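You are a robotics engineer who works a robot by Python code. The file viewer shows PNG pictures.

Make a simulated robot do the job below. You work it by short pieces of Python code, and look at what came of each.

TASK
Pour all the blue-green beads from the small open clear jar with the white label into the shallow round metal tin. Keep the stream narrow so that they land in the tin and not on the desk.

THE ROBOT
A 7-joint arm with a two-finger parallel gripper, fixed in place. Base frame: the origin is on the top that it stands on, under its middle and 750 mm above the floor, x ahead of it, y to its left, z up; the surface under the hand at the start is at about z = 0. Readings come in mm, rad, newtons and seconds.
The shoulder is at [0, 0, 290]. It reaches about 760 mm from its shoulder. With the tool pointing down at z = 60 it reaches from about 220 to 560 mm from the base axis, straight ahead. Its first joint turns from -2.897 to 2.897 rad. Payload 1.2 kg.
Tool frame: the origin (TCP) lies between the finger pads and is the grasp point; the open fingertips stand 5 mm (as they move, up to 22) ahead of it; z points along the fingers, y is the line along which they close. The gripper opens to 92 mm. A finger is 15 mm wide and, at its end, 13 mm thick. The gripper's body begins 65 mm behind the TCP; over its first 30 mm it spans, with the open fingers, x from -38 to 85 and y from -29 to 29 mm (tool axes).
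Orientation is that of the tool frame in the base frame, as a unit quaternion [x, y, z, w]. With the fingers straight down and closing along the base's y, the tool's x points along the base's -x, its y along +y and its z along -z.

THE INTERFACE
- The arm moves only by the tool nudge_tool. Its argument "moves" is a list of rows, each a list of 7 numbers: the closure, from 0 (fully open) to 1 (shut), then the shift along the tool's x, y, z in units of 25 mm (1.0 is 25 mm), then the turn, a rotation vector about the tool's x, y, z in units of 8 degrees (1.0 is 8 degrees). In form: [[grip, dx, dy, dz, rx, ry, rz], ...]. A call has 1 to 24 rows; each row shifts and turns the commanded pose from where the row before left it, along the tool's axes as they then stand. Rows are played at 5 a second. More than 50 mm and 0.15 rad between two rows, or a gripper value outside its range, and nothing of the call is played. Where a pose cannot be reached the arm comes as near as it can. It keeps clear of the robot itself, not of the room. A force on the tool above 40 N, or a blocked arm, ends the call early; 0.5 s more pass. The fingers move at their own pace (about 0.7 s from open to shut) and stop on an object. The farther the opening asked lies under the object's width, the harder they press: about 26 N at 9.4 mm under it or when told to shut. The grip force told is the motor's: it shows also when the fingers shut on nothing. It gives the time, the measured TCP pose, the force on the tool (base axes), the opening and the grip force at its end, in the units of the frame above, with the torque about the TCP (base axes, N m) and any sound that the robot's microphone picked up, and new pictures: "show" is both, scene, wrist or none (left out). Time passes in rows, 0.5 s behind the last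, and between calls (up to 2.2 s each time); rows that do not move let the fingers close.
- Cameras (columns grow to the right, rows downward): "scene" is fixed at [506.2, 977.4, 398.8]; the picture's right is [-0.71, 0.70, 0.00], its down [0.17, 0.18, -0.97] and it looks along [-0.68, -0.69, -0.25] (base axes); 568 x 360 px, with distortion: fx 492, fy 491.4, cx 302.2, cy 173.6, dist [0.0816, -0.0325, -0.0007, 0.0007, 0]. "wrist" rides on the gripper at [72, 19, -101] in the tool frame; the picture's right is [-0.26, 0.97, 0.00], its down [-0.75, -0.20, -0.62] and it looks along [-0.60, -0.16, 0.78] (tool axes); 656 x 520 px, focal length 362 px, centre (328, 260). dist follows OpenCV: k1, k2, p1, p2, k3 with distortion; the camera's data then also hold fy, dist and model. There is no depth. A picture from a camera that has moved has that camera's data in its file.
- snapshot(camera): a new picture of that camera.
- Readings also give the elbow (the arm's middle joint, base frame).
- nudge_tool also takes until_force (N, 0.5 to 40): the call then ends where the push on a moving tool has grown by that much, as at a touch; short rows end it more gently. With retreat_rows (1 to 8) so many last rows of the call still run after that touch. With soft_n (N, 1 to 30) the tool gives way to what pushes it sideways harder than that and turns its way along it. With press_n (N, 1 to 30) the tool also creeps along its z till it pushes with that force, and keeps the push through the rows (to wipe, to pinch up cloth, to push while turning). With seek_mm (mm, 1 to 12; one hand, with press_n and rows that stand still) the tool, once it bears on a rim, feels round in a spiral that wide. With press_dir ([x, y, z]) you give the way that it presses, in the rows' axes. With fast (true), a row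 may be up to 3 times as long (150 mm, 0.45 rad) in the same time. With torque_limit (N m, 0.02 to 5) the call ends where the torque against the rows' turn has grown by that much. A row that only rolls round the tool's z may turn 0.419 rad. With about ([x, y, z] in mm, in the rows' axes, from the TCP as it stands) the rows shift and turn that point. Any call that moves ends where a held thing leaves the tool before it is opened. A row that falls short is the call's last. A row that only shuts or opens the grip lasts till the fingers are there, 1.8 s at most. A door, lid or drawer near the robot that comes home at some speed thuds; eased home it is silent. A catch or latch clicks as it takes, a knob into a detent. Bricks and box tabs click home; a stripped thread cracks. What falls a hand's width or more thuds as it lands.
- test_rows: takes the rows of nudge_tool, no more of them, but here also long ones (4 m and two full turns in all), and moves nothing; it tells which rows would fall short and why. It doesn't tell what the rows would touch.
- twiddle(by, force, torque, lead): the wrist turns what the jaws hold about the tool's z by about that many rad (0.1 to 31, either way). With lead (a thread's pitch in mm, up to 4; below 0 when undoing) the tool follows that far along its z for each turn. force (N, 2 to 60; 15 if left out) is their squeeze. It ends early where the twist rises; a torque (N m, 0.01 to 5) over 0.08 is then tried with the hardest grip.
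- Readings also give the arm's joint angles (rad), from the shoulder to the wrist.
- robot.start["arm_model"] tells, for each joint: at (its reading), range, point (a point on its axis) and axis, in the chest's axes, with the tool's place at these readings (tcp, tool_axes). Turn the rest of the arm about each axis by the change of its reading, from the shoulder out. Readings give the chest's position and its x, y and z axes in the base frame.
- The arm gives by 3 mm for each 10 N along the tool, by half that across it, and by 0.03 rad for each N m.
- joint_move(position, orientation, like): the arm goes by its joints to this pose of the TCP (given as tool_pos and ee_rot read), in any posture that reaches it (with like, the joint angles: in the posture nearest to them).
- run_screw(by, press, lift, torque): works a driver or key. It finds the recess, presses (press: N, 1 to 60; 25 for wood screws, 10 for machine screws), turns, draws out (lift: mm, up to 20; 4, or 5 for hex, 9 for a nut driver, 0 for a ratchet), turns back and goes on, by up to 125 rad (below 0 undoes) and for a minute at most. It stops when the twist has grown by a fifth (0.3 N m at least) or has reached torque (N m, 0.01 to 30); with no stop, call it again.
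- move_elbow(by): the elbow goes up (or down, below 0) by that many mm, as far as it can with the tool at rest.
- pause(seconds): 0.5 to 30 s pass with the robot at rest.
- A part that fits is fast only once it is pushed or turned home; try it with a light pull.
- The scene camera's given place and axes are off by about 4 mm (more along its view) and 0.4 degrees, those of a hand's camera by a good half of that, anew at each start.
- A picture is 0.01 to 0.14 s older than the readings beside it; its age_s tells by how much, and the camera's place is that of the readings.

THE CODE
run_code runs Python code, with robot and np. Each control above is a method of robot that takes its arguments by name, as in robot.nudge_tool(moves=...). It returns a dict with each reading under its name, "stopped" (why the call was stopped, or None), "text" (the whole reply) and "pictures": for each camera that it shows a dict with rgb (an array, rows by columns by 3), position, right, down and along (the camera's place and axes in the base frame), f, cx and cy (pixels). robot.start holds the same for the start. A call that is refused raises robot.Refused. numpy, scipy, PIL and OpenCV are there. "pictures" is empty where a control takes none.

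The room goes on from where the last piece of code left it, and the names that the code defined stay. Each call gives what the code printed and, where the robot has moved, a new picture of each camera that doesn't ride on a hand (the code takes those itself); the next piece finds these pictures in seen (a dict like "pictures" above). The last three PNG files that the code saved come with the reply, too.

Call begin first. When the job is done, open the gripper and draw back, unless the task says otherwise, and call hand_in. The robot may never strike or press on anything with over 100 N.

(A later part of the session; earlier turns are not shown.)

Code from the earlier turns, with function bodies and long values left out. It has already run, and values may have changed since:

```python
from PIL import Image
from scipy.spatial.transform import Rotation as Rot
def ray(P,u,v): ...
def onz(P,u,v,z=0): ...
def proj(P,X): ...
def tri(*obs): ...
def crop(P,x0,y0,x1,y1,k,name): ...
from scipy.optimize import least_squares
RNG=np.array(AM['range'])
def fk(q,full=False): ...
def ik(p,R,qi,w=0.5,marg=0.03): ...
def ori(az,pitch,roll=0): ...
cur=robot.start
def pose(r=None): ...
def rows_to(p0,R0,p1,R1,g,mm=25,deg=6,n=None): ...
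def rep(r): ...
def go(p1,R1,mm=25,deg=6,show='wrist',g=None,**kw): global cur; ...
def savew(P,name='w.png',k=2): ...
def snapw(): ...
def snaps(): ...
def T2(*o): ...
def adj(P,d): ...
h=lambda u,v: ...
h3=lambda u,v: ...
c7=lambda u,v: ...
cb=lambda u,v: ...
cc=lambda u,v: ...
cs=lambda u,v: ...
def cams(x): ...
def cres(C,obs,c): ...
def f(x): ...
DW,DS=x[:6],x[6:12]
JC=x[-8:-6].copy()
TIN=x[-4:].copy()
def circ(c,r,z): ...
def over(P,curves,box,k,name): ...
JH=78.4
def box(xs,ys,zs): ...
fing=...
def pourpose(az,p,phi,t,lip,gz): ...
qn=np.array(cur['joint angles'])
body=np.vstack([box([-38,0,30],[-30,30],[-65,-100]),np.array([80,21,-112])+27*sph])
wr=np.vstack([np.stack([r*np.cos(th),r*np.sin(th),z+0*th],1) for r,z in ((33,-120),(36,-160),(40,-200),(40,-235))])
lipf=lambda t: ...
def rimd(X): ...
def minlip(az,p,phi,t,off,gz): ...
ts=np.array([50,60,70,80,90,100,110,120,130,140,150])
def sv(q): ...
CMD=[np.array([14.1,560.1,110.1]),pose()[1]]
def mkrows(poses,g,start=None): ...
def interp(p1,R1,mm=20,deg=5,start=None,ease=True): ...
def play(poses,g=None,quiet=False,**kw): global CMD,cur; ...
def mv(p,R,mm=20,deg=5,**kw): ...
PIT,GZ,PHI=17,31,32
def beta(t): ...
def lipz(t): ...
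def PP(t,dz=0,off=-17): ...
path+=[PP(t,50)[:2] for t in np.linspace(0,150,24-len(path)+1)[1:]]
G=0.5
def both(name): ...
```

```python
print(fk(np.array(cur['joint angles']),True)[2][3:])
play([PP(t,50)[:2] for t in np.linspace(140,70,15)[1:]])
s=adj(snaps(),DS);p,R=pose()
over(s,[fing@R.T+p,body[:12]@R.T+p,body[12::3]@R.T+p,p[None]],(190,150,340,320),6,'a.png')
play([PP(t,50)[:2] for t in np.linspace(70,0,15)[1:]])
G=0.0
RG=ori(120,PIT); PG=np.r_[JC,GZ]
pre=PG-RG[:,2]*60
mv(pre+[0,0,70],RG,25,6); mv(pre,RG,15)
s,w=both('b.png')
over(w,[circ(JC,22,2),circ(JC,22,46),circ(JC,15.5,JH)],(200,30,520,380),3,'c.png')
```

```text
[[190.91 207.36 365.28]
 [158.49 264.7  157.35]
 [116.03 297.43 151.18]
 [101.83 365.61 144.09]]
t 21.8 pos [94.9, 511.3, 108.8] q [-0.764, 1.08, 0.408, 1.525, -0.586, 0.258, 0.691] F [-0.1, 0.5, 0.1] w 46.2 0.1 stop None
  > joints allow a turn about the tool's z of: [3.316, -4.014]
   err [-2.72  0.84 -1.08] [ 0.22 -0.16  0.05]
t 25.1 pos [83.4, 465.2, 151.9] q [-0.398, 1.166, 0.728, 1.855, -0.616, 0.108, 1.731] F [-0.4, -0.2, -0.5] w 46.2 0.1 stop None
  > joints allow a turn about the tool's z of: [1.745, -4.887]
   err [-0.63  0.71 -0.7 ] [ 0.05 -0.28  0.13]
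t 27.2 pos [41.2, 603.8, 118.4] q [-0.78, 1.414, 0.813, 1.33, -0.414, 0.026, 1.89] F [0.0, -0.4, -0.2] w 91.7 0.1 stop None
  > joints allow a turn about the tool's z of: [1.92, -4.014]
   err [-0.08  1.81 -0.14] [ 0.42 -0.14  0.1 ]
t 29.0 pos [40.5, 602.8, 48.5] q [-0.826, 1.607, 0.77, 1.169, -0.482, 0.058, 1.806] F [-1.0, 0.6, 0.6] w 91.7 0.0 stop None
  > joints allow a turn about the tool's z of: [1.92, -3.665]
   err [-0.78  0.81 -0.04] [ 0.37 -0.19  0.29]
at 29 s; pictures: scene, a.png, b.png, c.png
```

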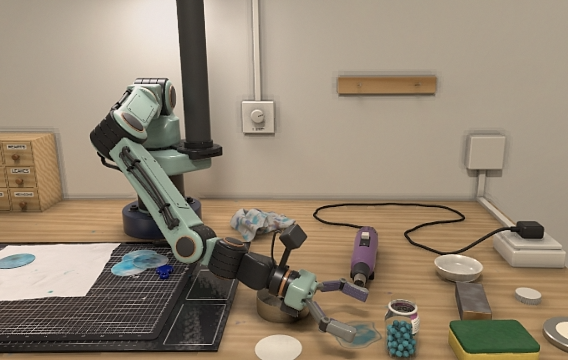

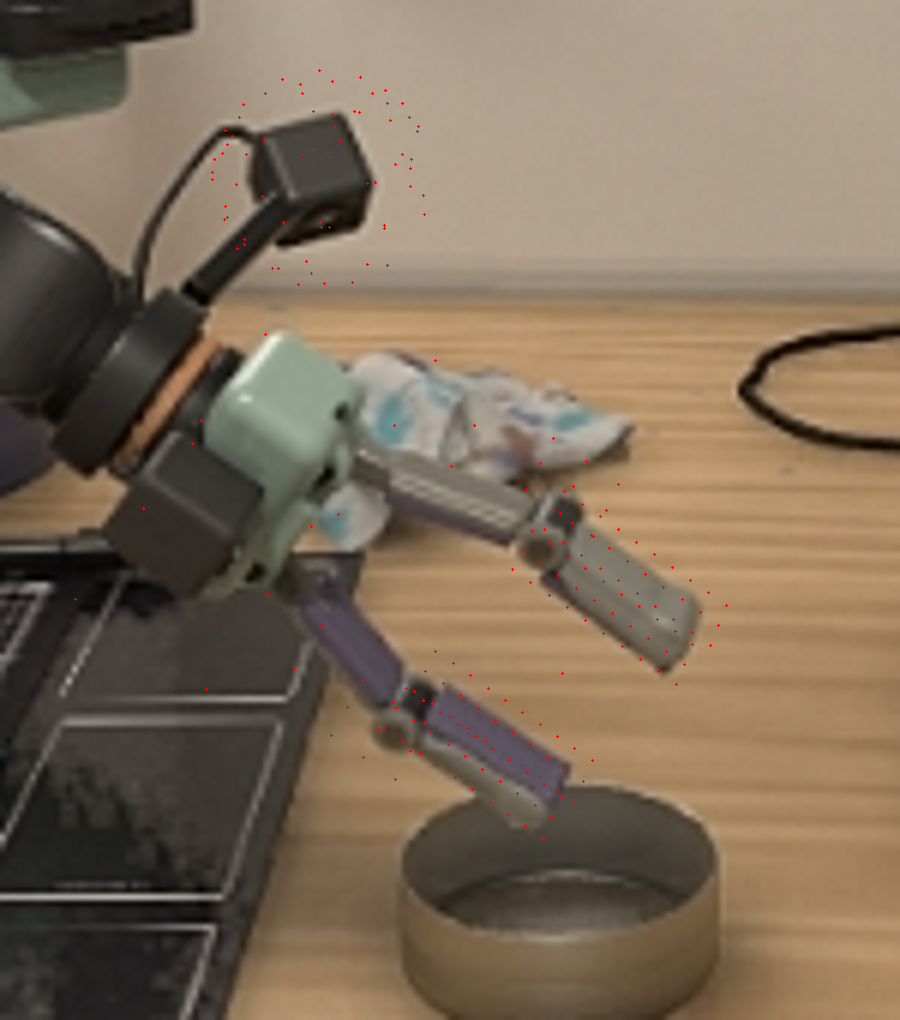

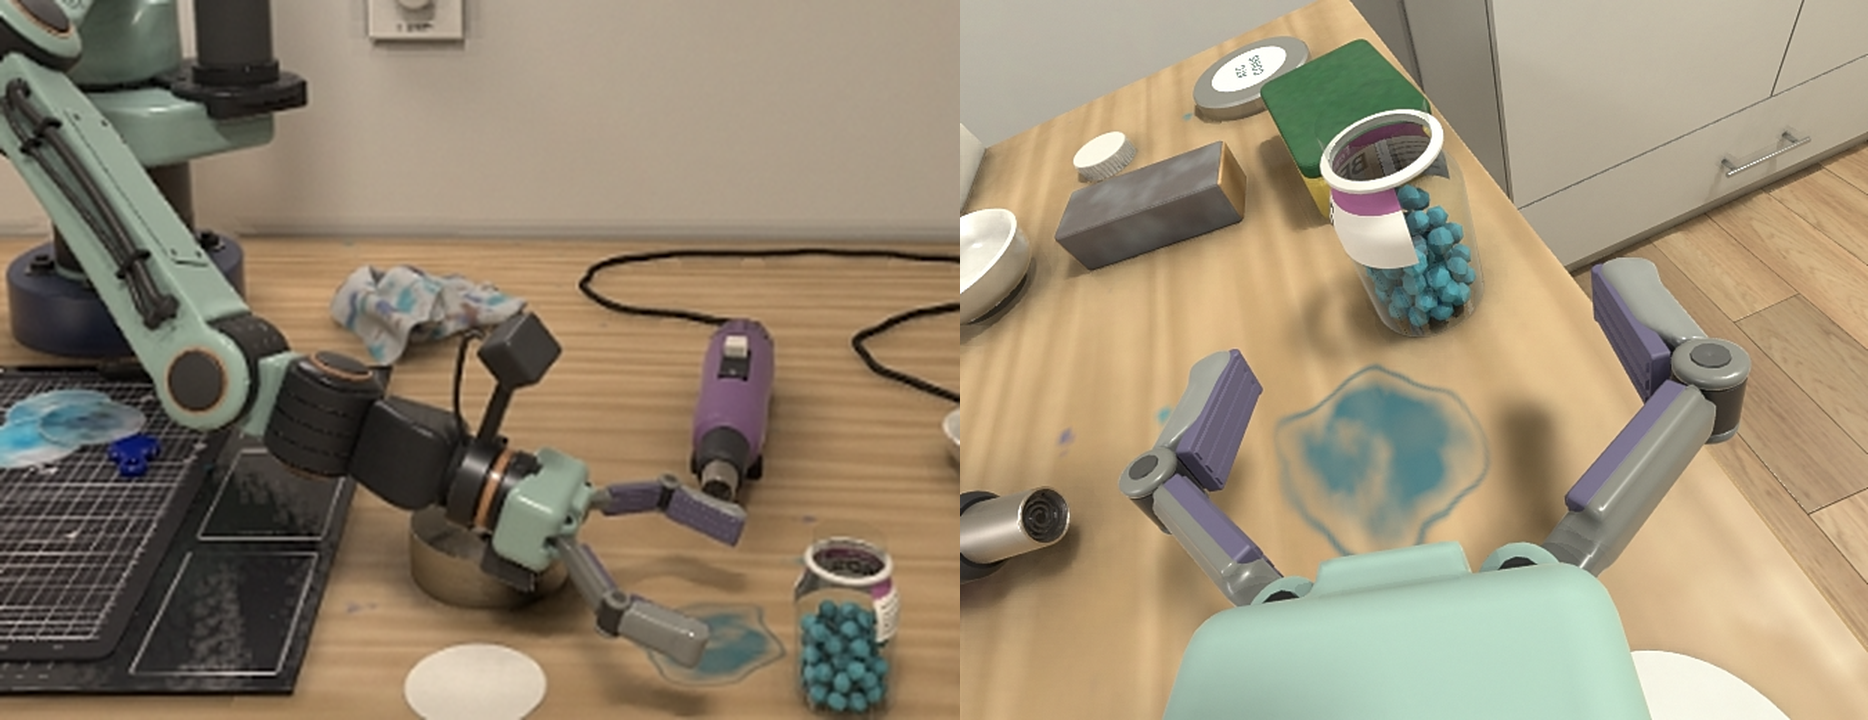

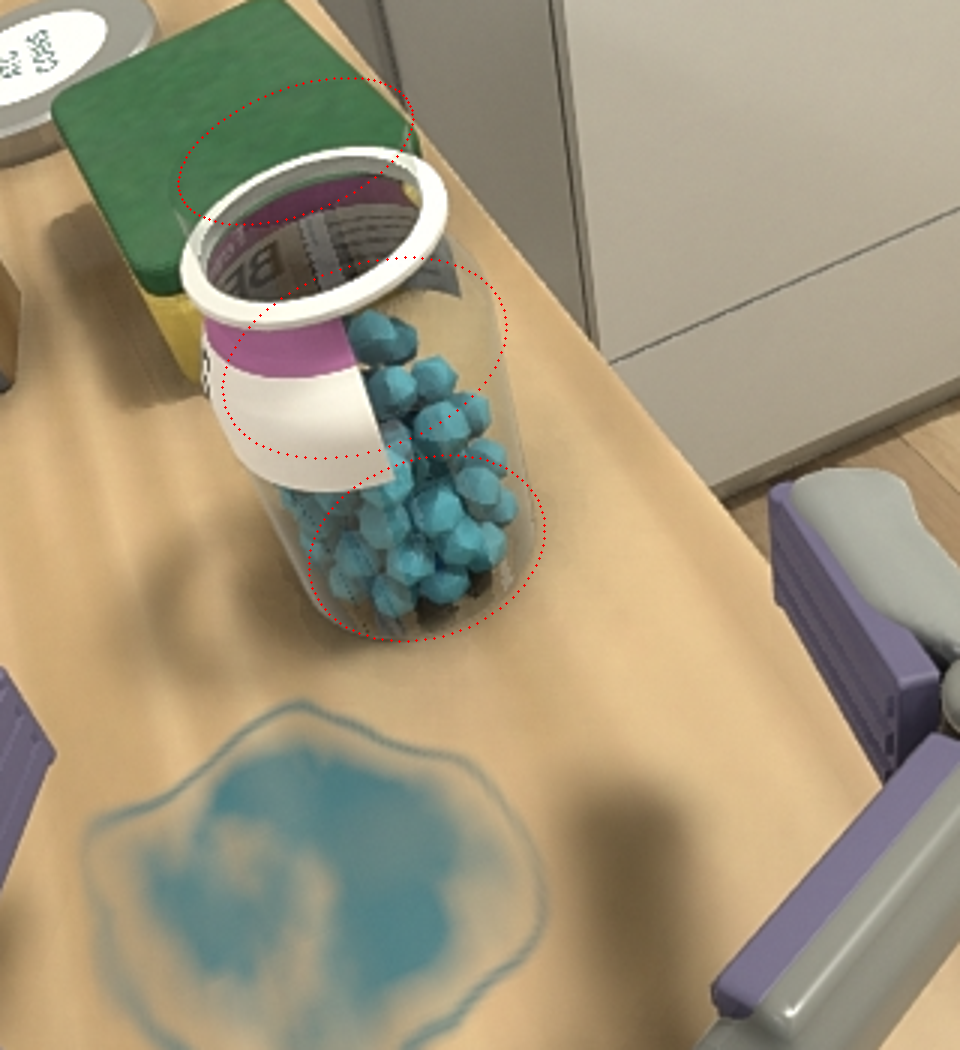

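```python
PG=np.r_[JC,GZ]-RG[:,1]*0.5-np.array([-0.5,0.8,0])
mv(PG,RG,8,until_force=5)
s,w=both('b.png')
p,R=pose()
over(w,[circ(JC,22,2),circ(JC,22,46),circ(JC,15.5,JH),np.array([p+R[:,1]*k for k in range(-46,47,2)])],(130,30,530,420),3,'c.png')
```

```text
t 32.2 pos [11.4, 651.0, 30.7] q [-1.04, 1.763, 0.848, 0.75, -0.428, 0.199, 1.876] F [0.1, -0.1, 0.8] w 91.7 0.1 stop None
  > joints allow a turn about the tool's z of: [2.094, -2.793]
   err [-1.26  0.37 -0.3 ] [ 0.31 -0.15  0.21]
at 32 s; pictures: scene, b.png, c.png
```

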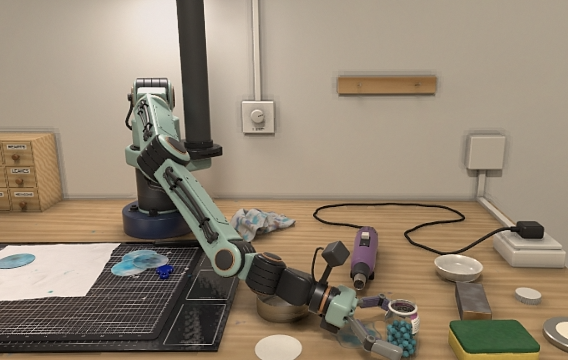

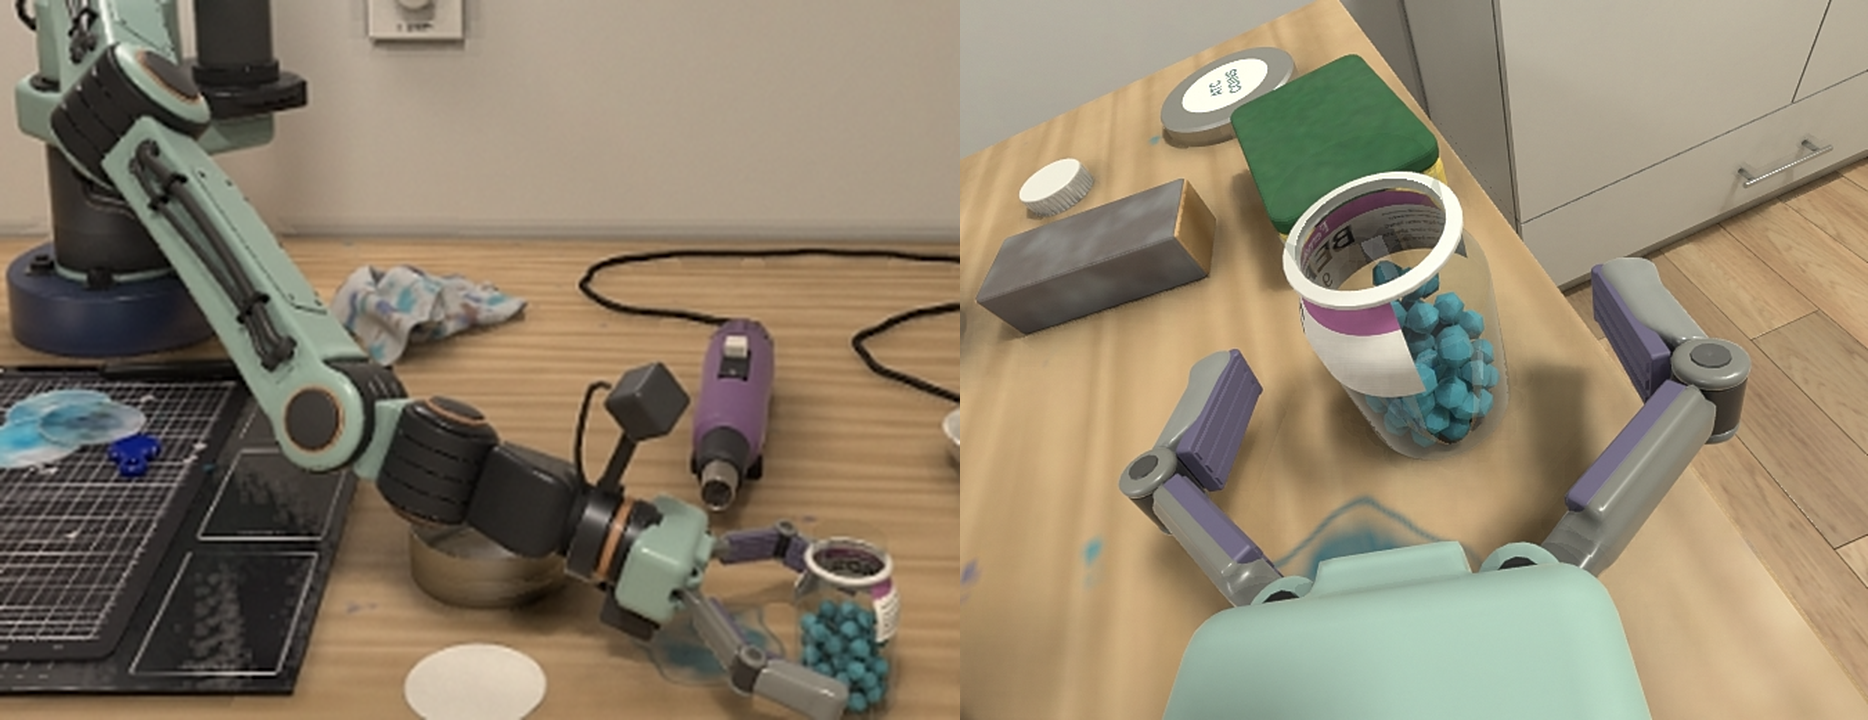

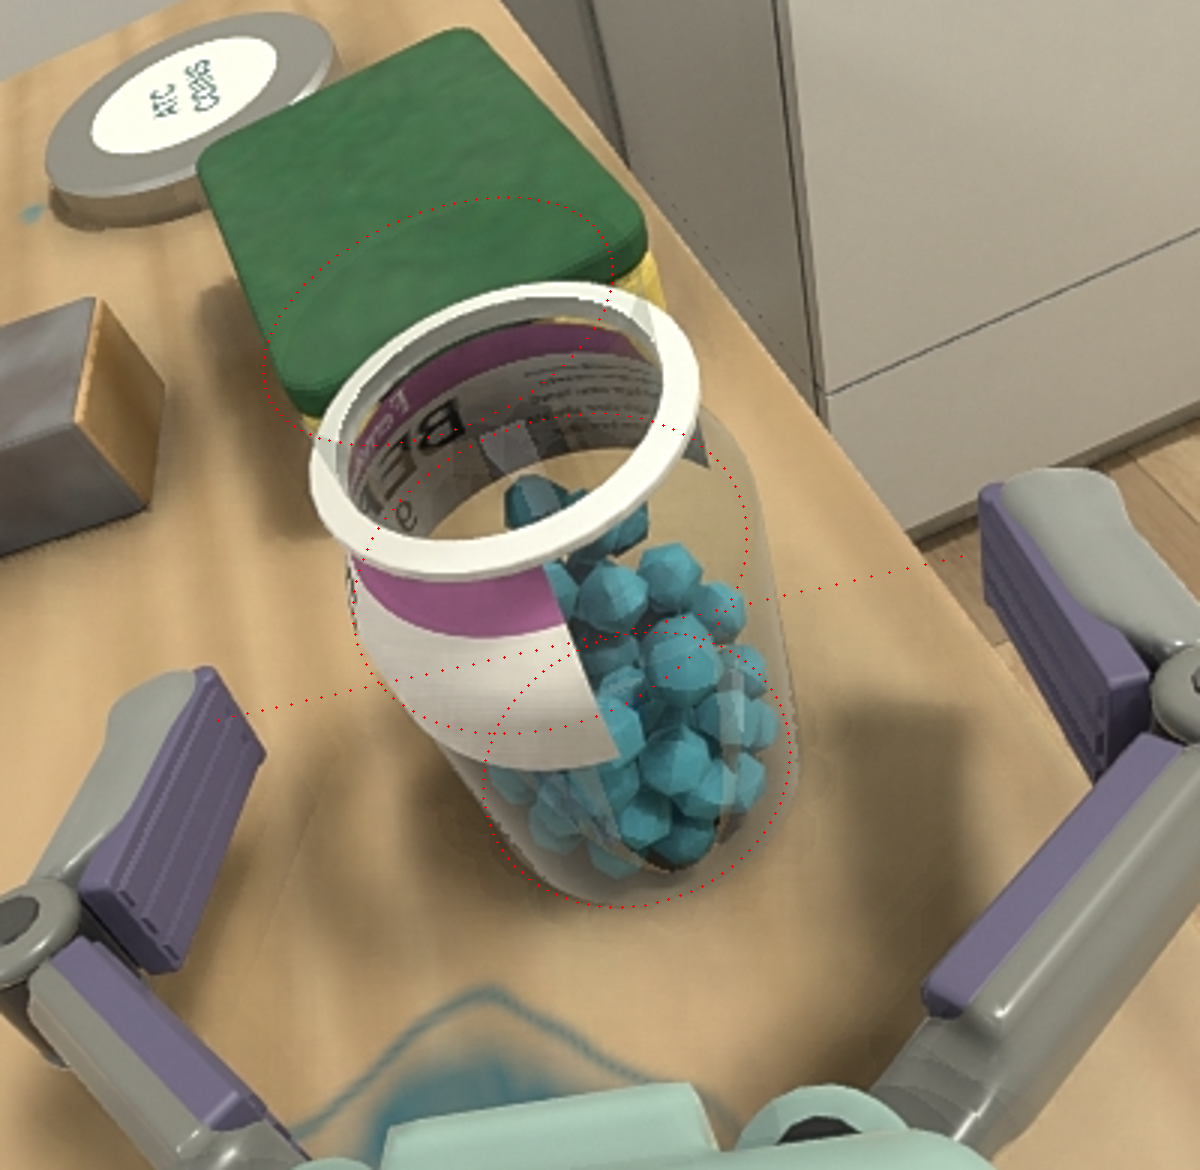

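```python
mv(CMD[0]+RG[:,1]*1.8,RG,2)
cur=robot.nudge_tool(moves=[[g,0,0,0,0,0,0] for g in (.15,.3,.4,.45,.49,.53,.57,.61,.61,.61)],show='none'); rep(cur); G=0.61
PGRASP=CMD[0].copy(); Pm,Rm=pose()
s,w=both('b.png'); WG=w
over(w,[circ(JC,22,2),circ(JC,22,46),circ(JC,15.5,JH),circ(JC,17.05,67.4)],(130,30,530,420),3,'c.png')
F0=robot.pause(seconds=1.5); print(F0['wrist_force'],F0['moment'])
```

```text
t 33.1 pos [13.5, 652.5, 29.4] q [-1.044, 1.77, 0.852, 0.73, -0.428, 0.213, 1.88] F [-0.2, 0.4, -0.3] w 91.7 0.0 stop None
  > joints allow a turn about the tool's z of: [2.094, -2.793]
   err [-0.72  0.97 -1.6 ] [ 0.38 -0.22  0.07]
t 35.8 pos [13.7, 652.5, 29.5] q [-1.042, 1.768, 0.852, 0.73, -0.428, 0.211, 1.878] F [0.6, -0.8, 1.7] w 42.7 16.5 stop None
  > mean force: [0.11, -0.18, 0.05]
  > joints allow a turn about the tool's z of: [2.094, -2.793]
[0.0, -0.5, 0.6] [-0.01, 0.02, 0.03]
at 37 s; pictures: scene, b.png, c.png
```

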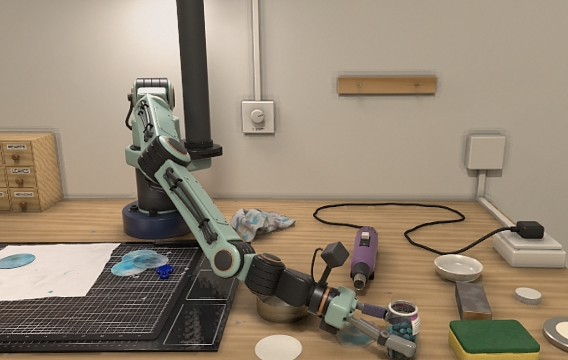

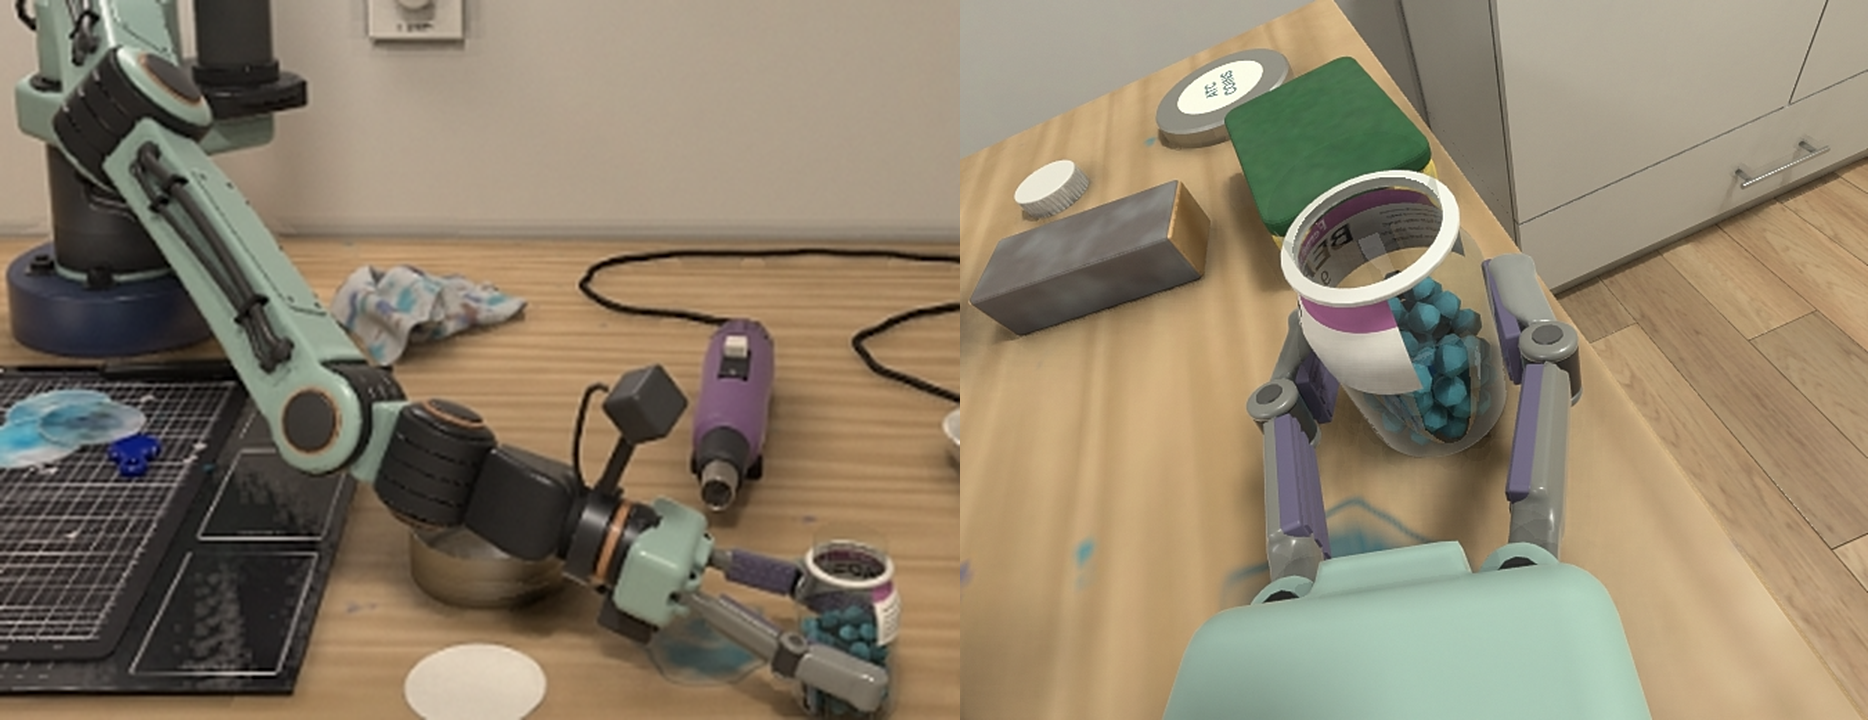

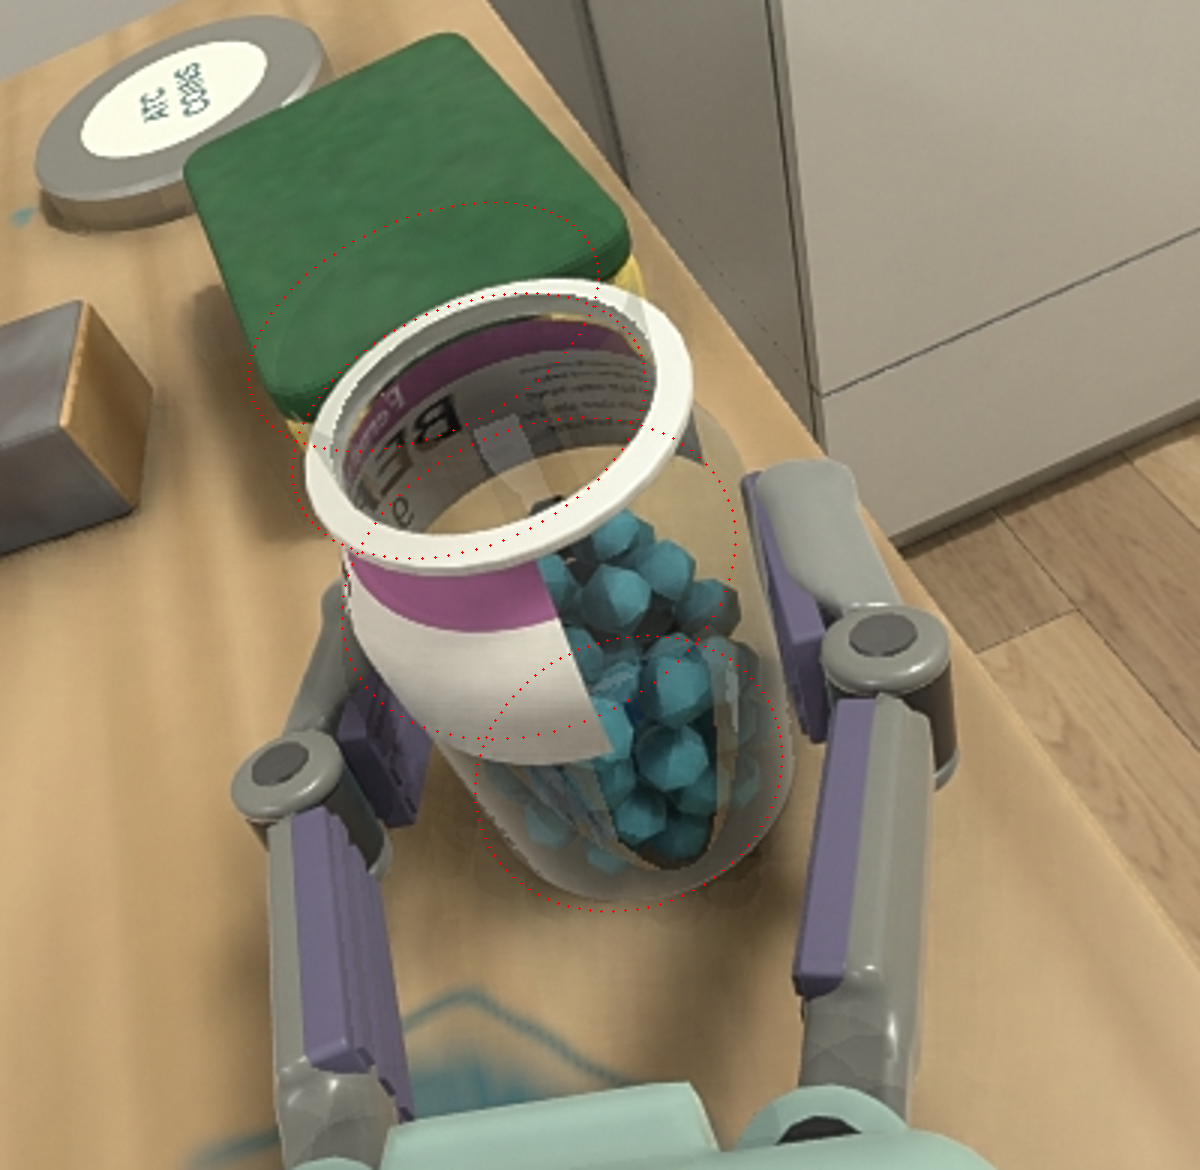

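```python
GZ=30
mv(PGRASP+[0,0,75],RG,12)
F1=robot.pause(seconds=2); print(F1['wrist_force'],F1['moment'])
s,w=both('a.png')
mv(*PP(0)[:2],15,4)
s,w=both('b.png')
play([PP(t)[:2] for t in np.linspace(0,55,24)[1:]])
s,w=both('c.png')
```

```text
t 40.1 pos [13.5, 652.7, 106.0] q [-0.965, 1.527, 0.833, 1.012, -0.367, 0.113, 1.953] F [0.1, 0.8, 0.7] w 36.0 0.0 stop stopped in row 10: the held thing left the tool; the commanded pose is now the measured one
  > joints allow a turn about the tool's z of: [2.094, -2.967]
  > stopped in row 10: the held thing left the tool; the commanded pose is now the measured one
[0.2, 0.1, 0.2] [-0.02, 0.05, 0.01]
t 46.7 pos [84.9, 461.8, 102.1] q [-0.435, 1.299, 0.649, 1.785, -0.66, 0.105, 1.641] F [0.5, 0.2, -0.4] w 36.0 0.0 stop None
  > joints allow a turn about the tool's z of: [1.92, -4.887]
   err [ 0.87 -2.69  0.5 ] [ 0.17 -0.09 -0.07]
t 51.6 pos [99.4, 505.6, 69.9] q [-0.759, 1.229, 0.403, 1.374, -0.628, 0.41, 0.915] F [-0.4, -0.6, -0.7] w 36.0 0.0 stop None
  > joints allow a turn about the tool's z of: [3.316, -4.363]
   err [-0.08 -1.02 -0.63] [-0.04  0.18 -0.01]
at 52 s; pictures: scene, a.png, b.png, c.png
```

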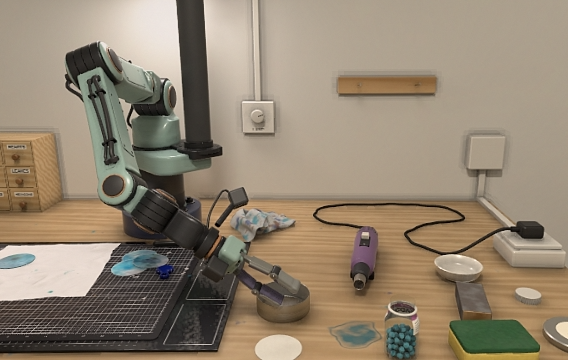

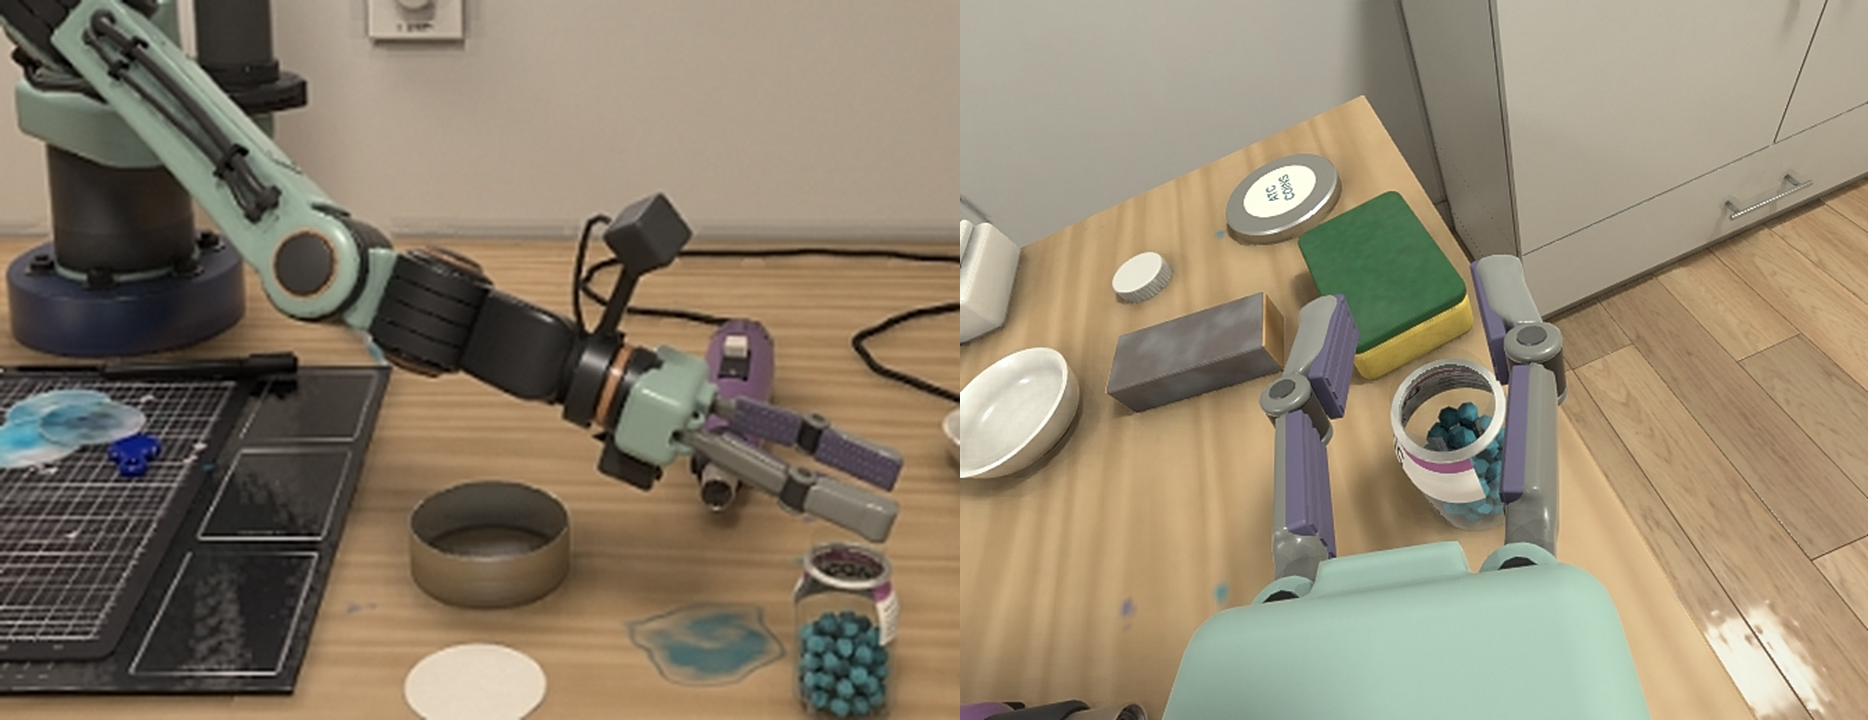

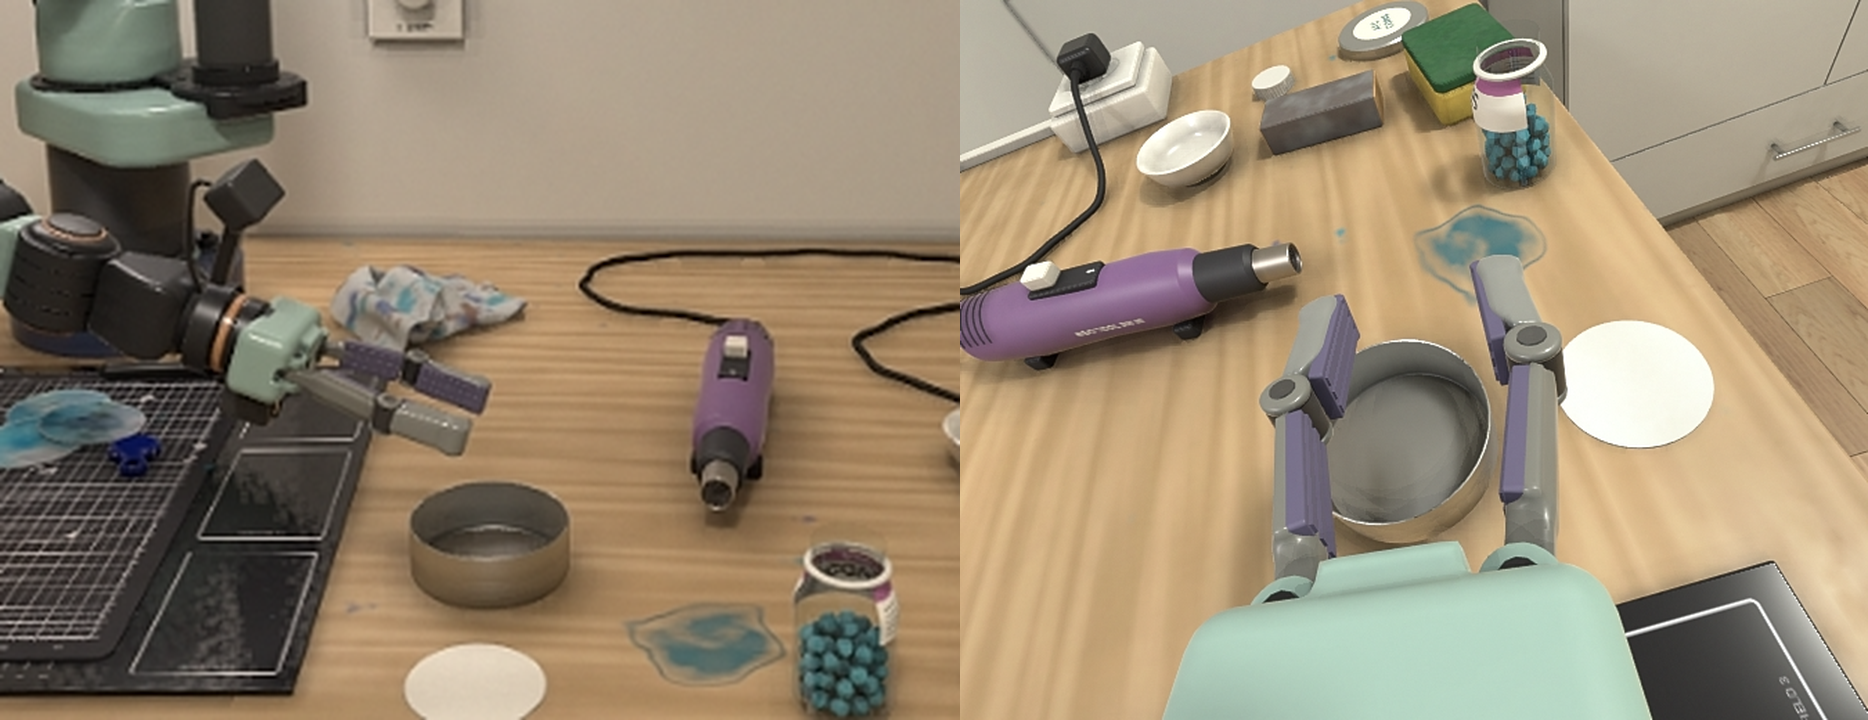

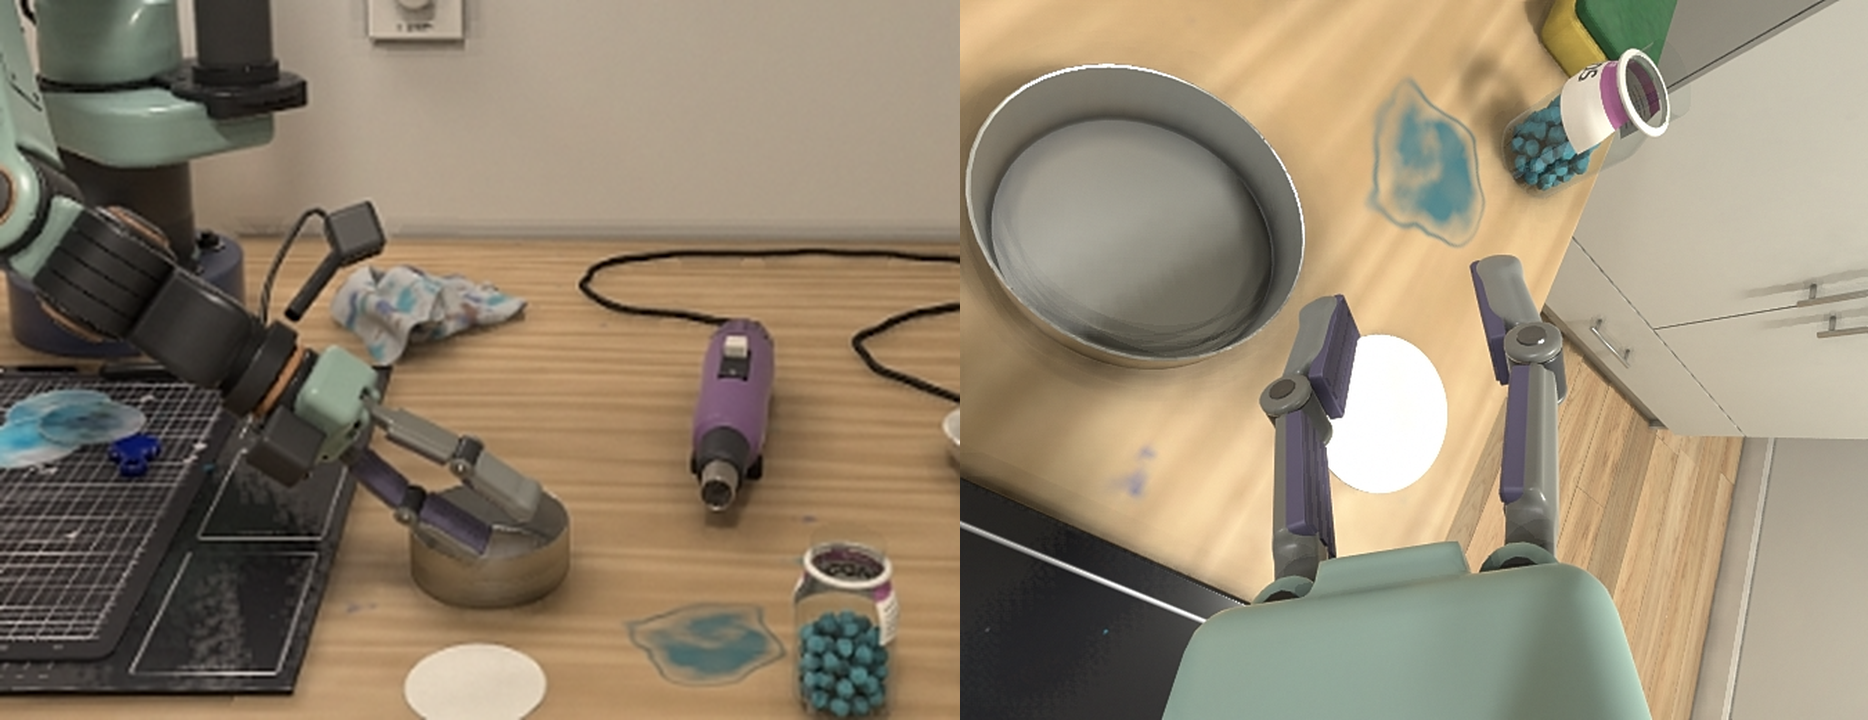

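```python
class Stop(Exception): pass
_play=play
def play(*a,**k):
    if not _play(*a,**k): raise Stop(cur['stopped'])
    return True
s_after=s; w_after=w
play([PP(t)[:2] for t in np.linspace(55,0,14)[1:]])
G=0.0
mv(pre+[0,0,70],RG,25,6); wa=adj(snapw(),DW); savew(wa,'a.png')
mv(pre,RG,15)
s,w=both('b.png')
over(w,[circ(JC,22,2),circ(JC,22,46),circ(JC,15.5,JH),circ(JC,17.05,67.4)],(230,40,430,270),5,'c.png')
over(s,[circ(JC,17.05,67.4)],(340,270,460,360),10,'b.png')
```

```text
t 54.6 pos [84.4, 464.2, 101.5] q [-0.431, 1.3, 0.656, 1.791, -0.648, 0.101, 1.641] F [-0.2, -0.5, -0.2] w 36.0 0.0 stop None
  > joints allow a turn about the tool's z of: [1.92, -4.887]
   err [ 0.37 -0.29 -0.1 ] [-0.03  0.01 -0.17]
t 56.8 pos [41.9, 602.9, 118.4] q [-0.777, 1.414, 0.817, 1.328, -0.408, 0.031, 1.899] F [-0.3, 0.1, -0.2] w 91.7 0.1 stop None
  > joints allow a turn about the tool's z of: [1.92, -4.014]
   err [ 0.62  0.91 -0.14] [-0.07  0.15  0.1 ]
t 58.7 pos [40.3, 599.7, 48.4] q [-0.817, 1.6, 0.773, 1.187, -0.476, 0.051, 1.81] F [-0.2, -1.2, 0.7] w 91.7 0.1 stop None
  > joints allow a turn about the tool's z of: [1.92, -3.665]
   err [-0.98 -2.29 -0.14] [ 0.04  0.16 -0.01]
at 59 s; pictures: scene, a.png, c.png, b.png
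```

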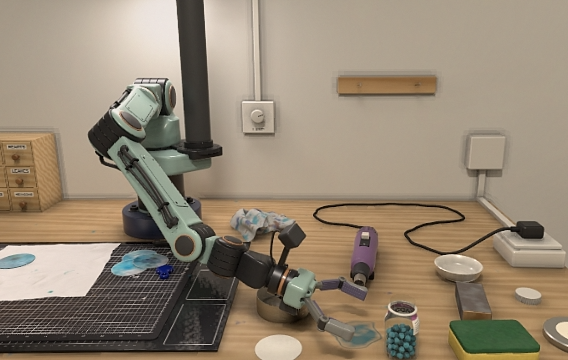

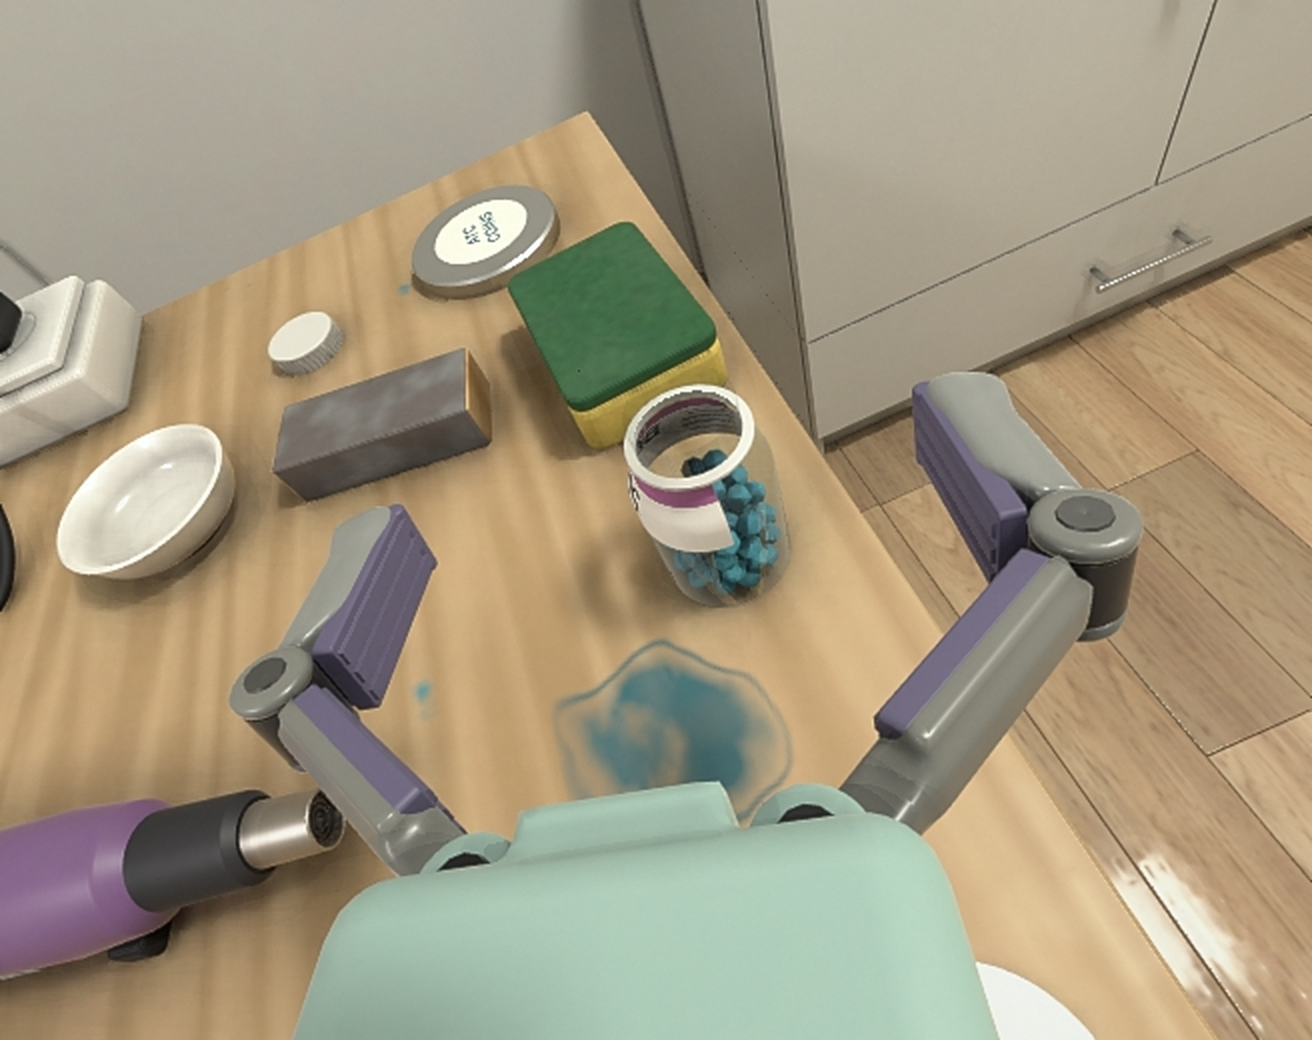

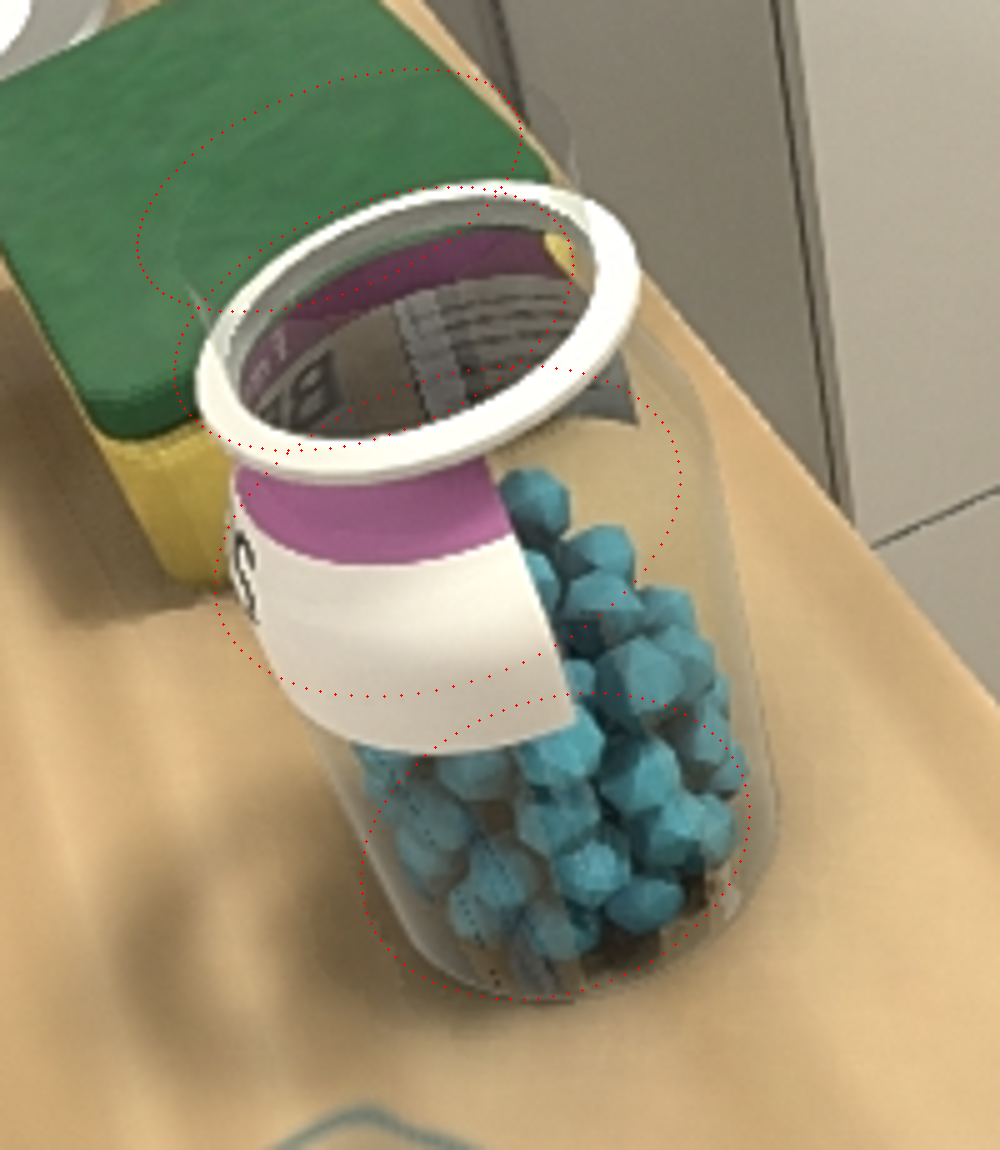

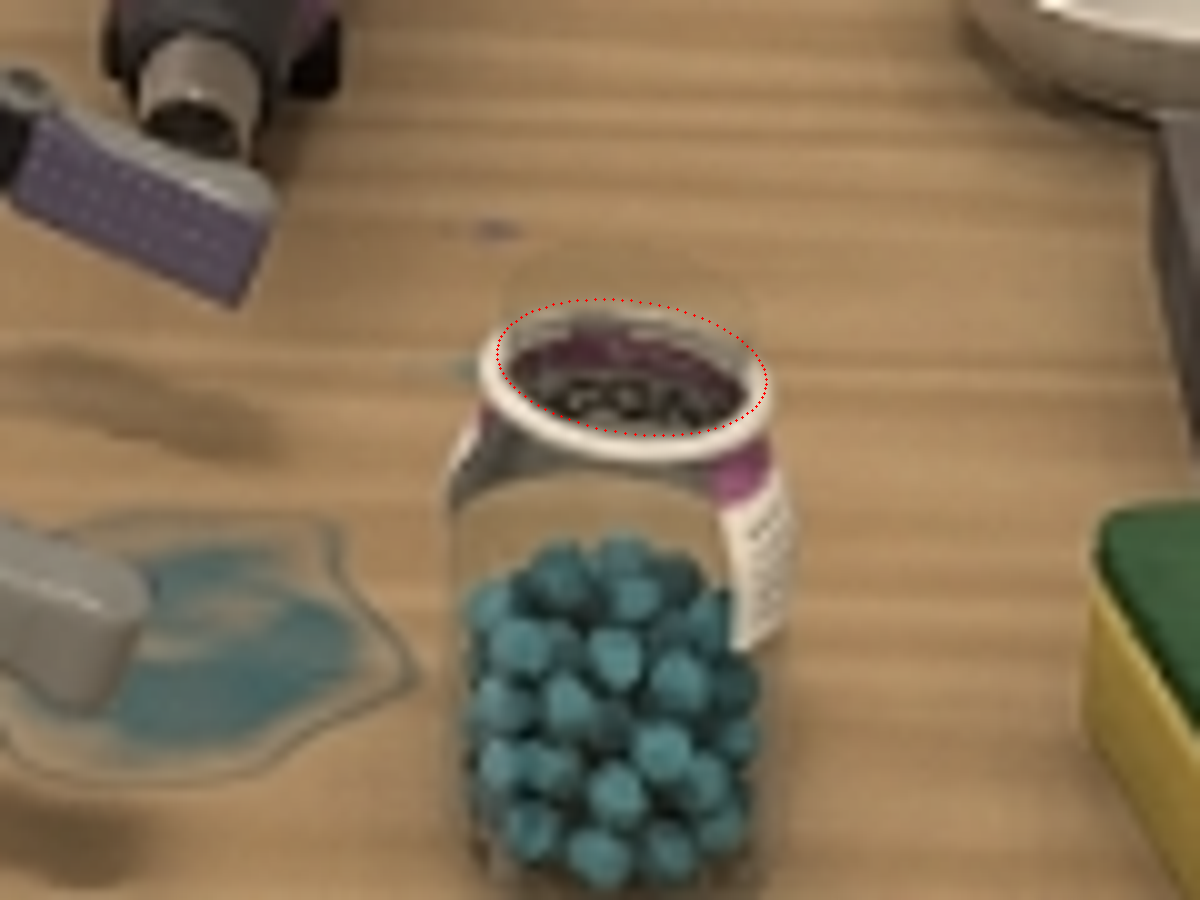

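```python
c5=lambda u,v:(230+(u+.5)/5-.5,40+(v+.5)/5-.5)
ob={0:[c5(*a) for a in [(215,385),(470,193),(618,280),(340,457),(540,398),(300,268)]],1:[cs(*a) for a in [(488,368),(610,310),(762,395),(645,449)]],2:[h(*a) for a in [(631,448),(700,390),(748,425),(675,483)]]}
r_=least_squares(lambda c:cres([w,s,wa],ob,np.r_[c,67.4,17.05]),JC); JC0=JC.copy(); JC=r_.x; print(JC0,JC,r_.fun)
PG=np.r_[JC,31]
mv(PG,RG,8,until_force=5)
e=pose()[0]-PG
if np.linalg.norm(e)>1.2: mv(CMD[0]-e*0.7,RG,2)
w0=adj(snapw(),DW)
cur=robot.nudge_tool(moves=[[g,0,0,0,0,0,0] for g in (.15,.3,.4,.45,.49,.53,.57,.62,.68,.8,1,1,1,1)],show='none'); rep(cur); G=1.0
PGRASP=CMD[0].copy(); Pm,Rm=pose(); WG=adj(snapw(),DW)
F0=robot.pause(seconds=2); rep(F0)
mv(PGRASP+[0,0,4],RG,1.5)
F1=robot.pause(seconds=2); rep(F1)
w1=adj(snapw(),DW)
def strip(ps,name,box=(200,90,460,350),k=2):
    x0,y0,x1,y1=box
    Image.fromarray(np.hstack([p['rgb'][y0:y1,x0:x1] for p in ps])).resize(((x1-x0)*k*len(ps),(y1-y0)*k),Image.LANCZOS).save(name)
strip([w0,WG,w1],'a.png')
```

```text
[ 12.59 651.68] [ 17.34 651.42] [ 0.75 -0.54 -1.25 -0.17  1.02 -3.16 -1.38  0.5   1.71  0.12 -0.19  0.46
 -1.42 -2.65]
t 61.7 pos [17.5, 650.0, 31.1] q [-1.028, 1.761, 0.85, 0.75, -0.426, 0.209, 1.883] F [-0.3, -1.0, -0.1] w 91.7 0.1 stop None
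  > joints allow a turn about the tool's z of: [2.094, -2.967]
   err [ 0.16 -1.42  0.1 ] [-0.13  0.18  0.02]
t 62.2 pos [18.3, 651.5, 32.2] q [-1.033, 1.763, 0.852, 0.738, -0.424, 0.216, 1.885] F [-0.2, 1.0, -0.7] w 91.7 0.0 stop None
  > joints allow a turn about the tool's z of: [2.094, -2.967]
   err [ 1.08 -0.91  1.27] [-0.02  0.19 -0.09]
t 65.7 pos [18.3, 651.5, 32.0] q [-1.033, 1.763, 0.852, 0.738, -0.424, 0.216, 1.885] F [0.1, 0.2, -0.3] w 42.5 25.8 stop None
  > mean force: [-0.05, -0.12, 0.17]
  > joints allow a turn about the tool's z of: [2.094, -2.967]
t 67.7 pos [18.3, 651.5, 32.0] q [-1.033, 1.763, 0.852, 0.738, -0.424, 0.216, 1.885] F [0.6, -1.1, -0.3] w 42.5 25.6 stop None
  > mean force: [0.0, -0.15, 0.29]
t 68.7 pos [17.6, 651.4, 34.9] q [-1.028, 1.754, 0.852, 0.752, -0.421, 0.211, 1.885] F [-0.9, 0.1, -0.8] w 42.5 25.3 stop None
  > joints allow a turn about the tool's z of: [2.094, -2.967]
   err [ 0.38 -1.01 -0.03] [-0.04  0.1  -0.26]
t 70.7 pos [17.5, 651.4, 35.1] q [-1.028, 1.754, 0.852, 0.754, -0.421, 0.209, 1.885] F [0.3, 0.3, -0.4] w 42.5 25.5 stop None
  > mean force: [-0.13, 0.14, -0.45]
at 71 s; pictures: scene, a.png
```

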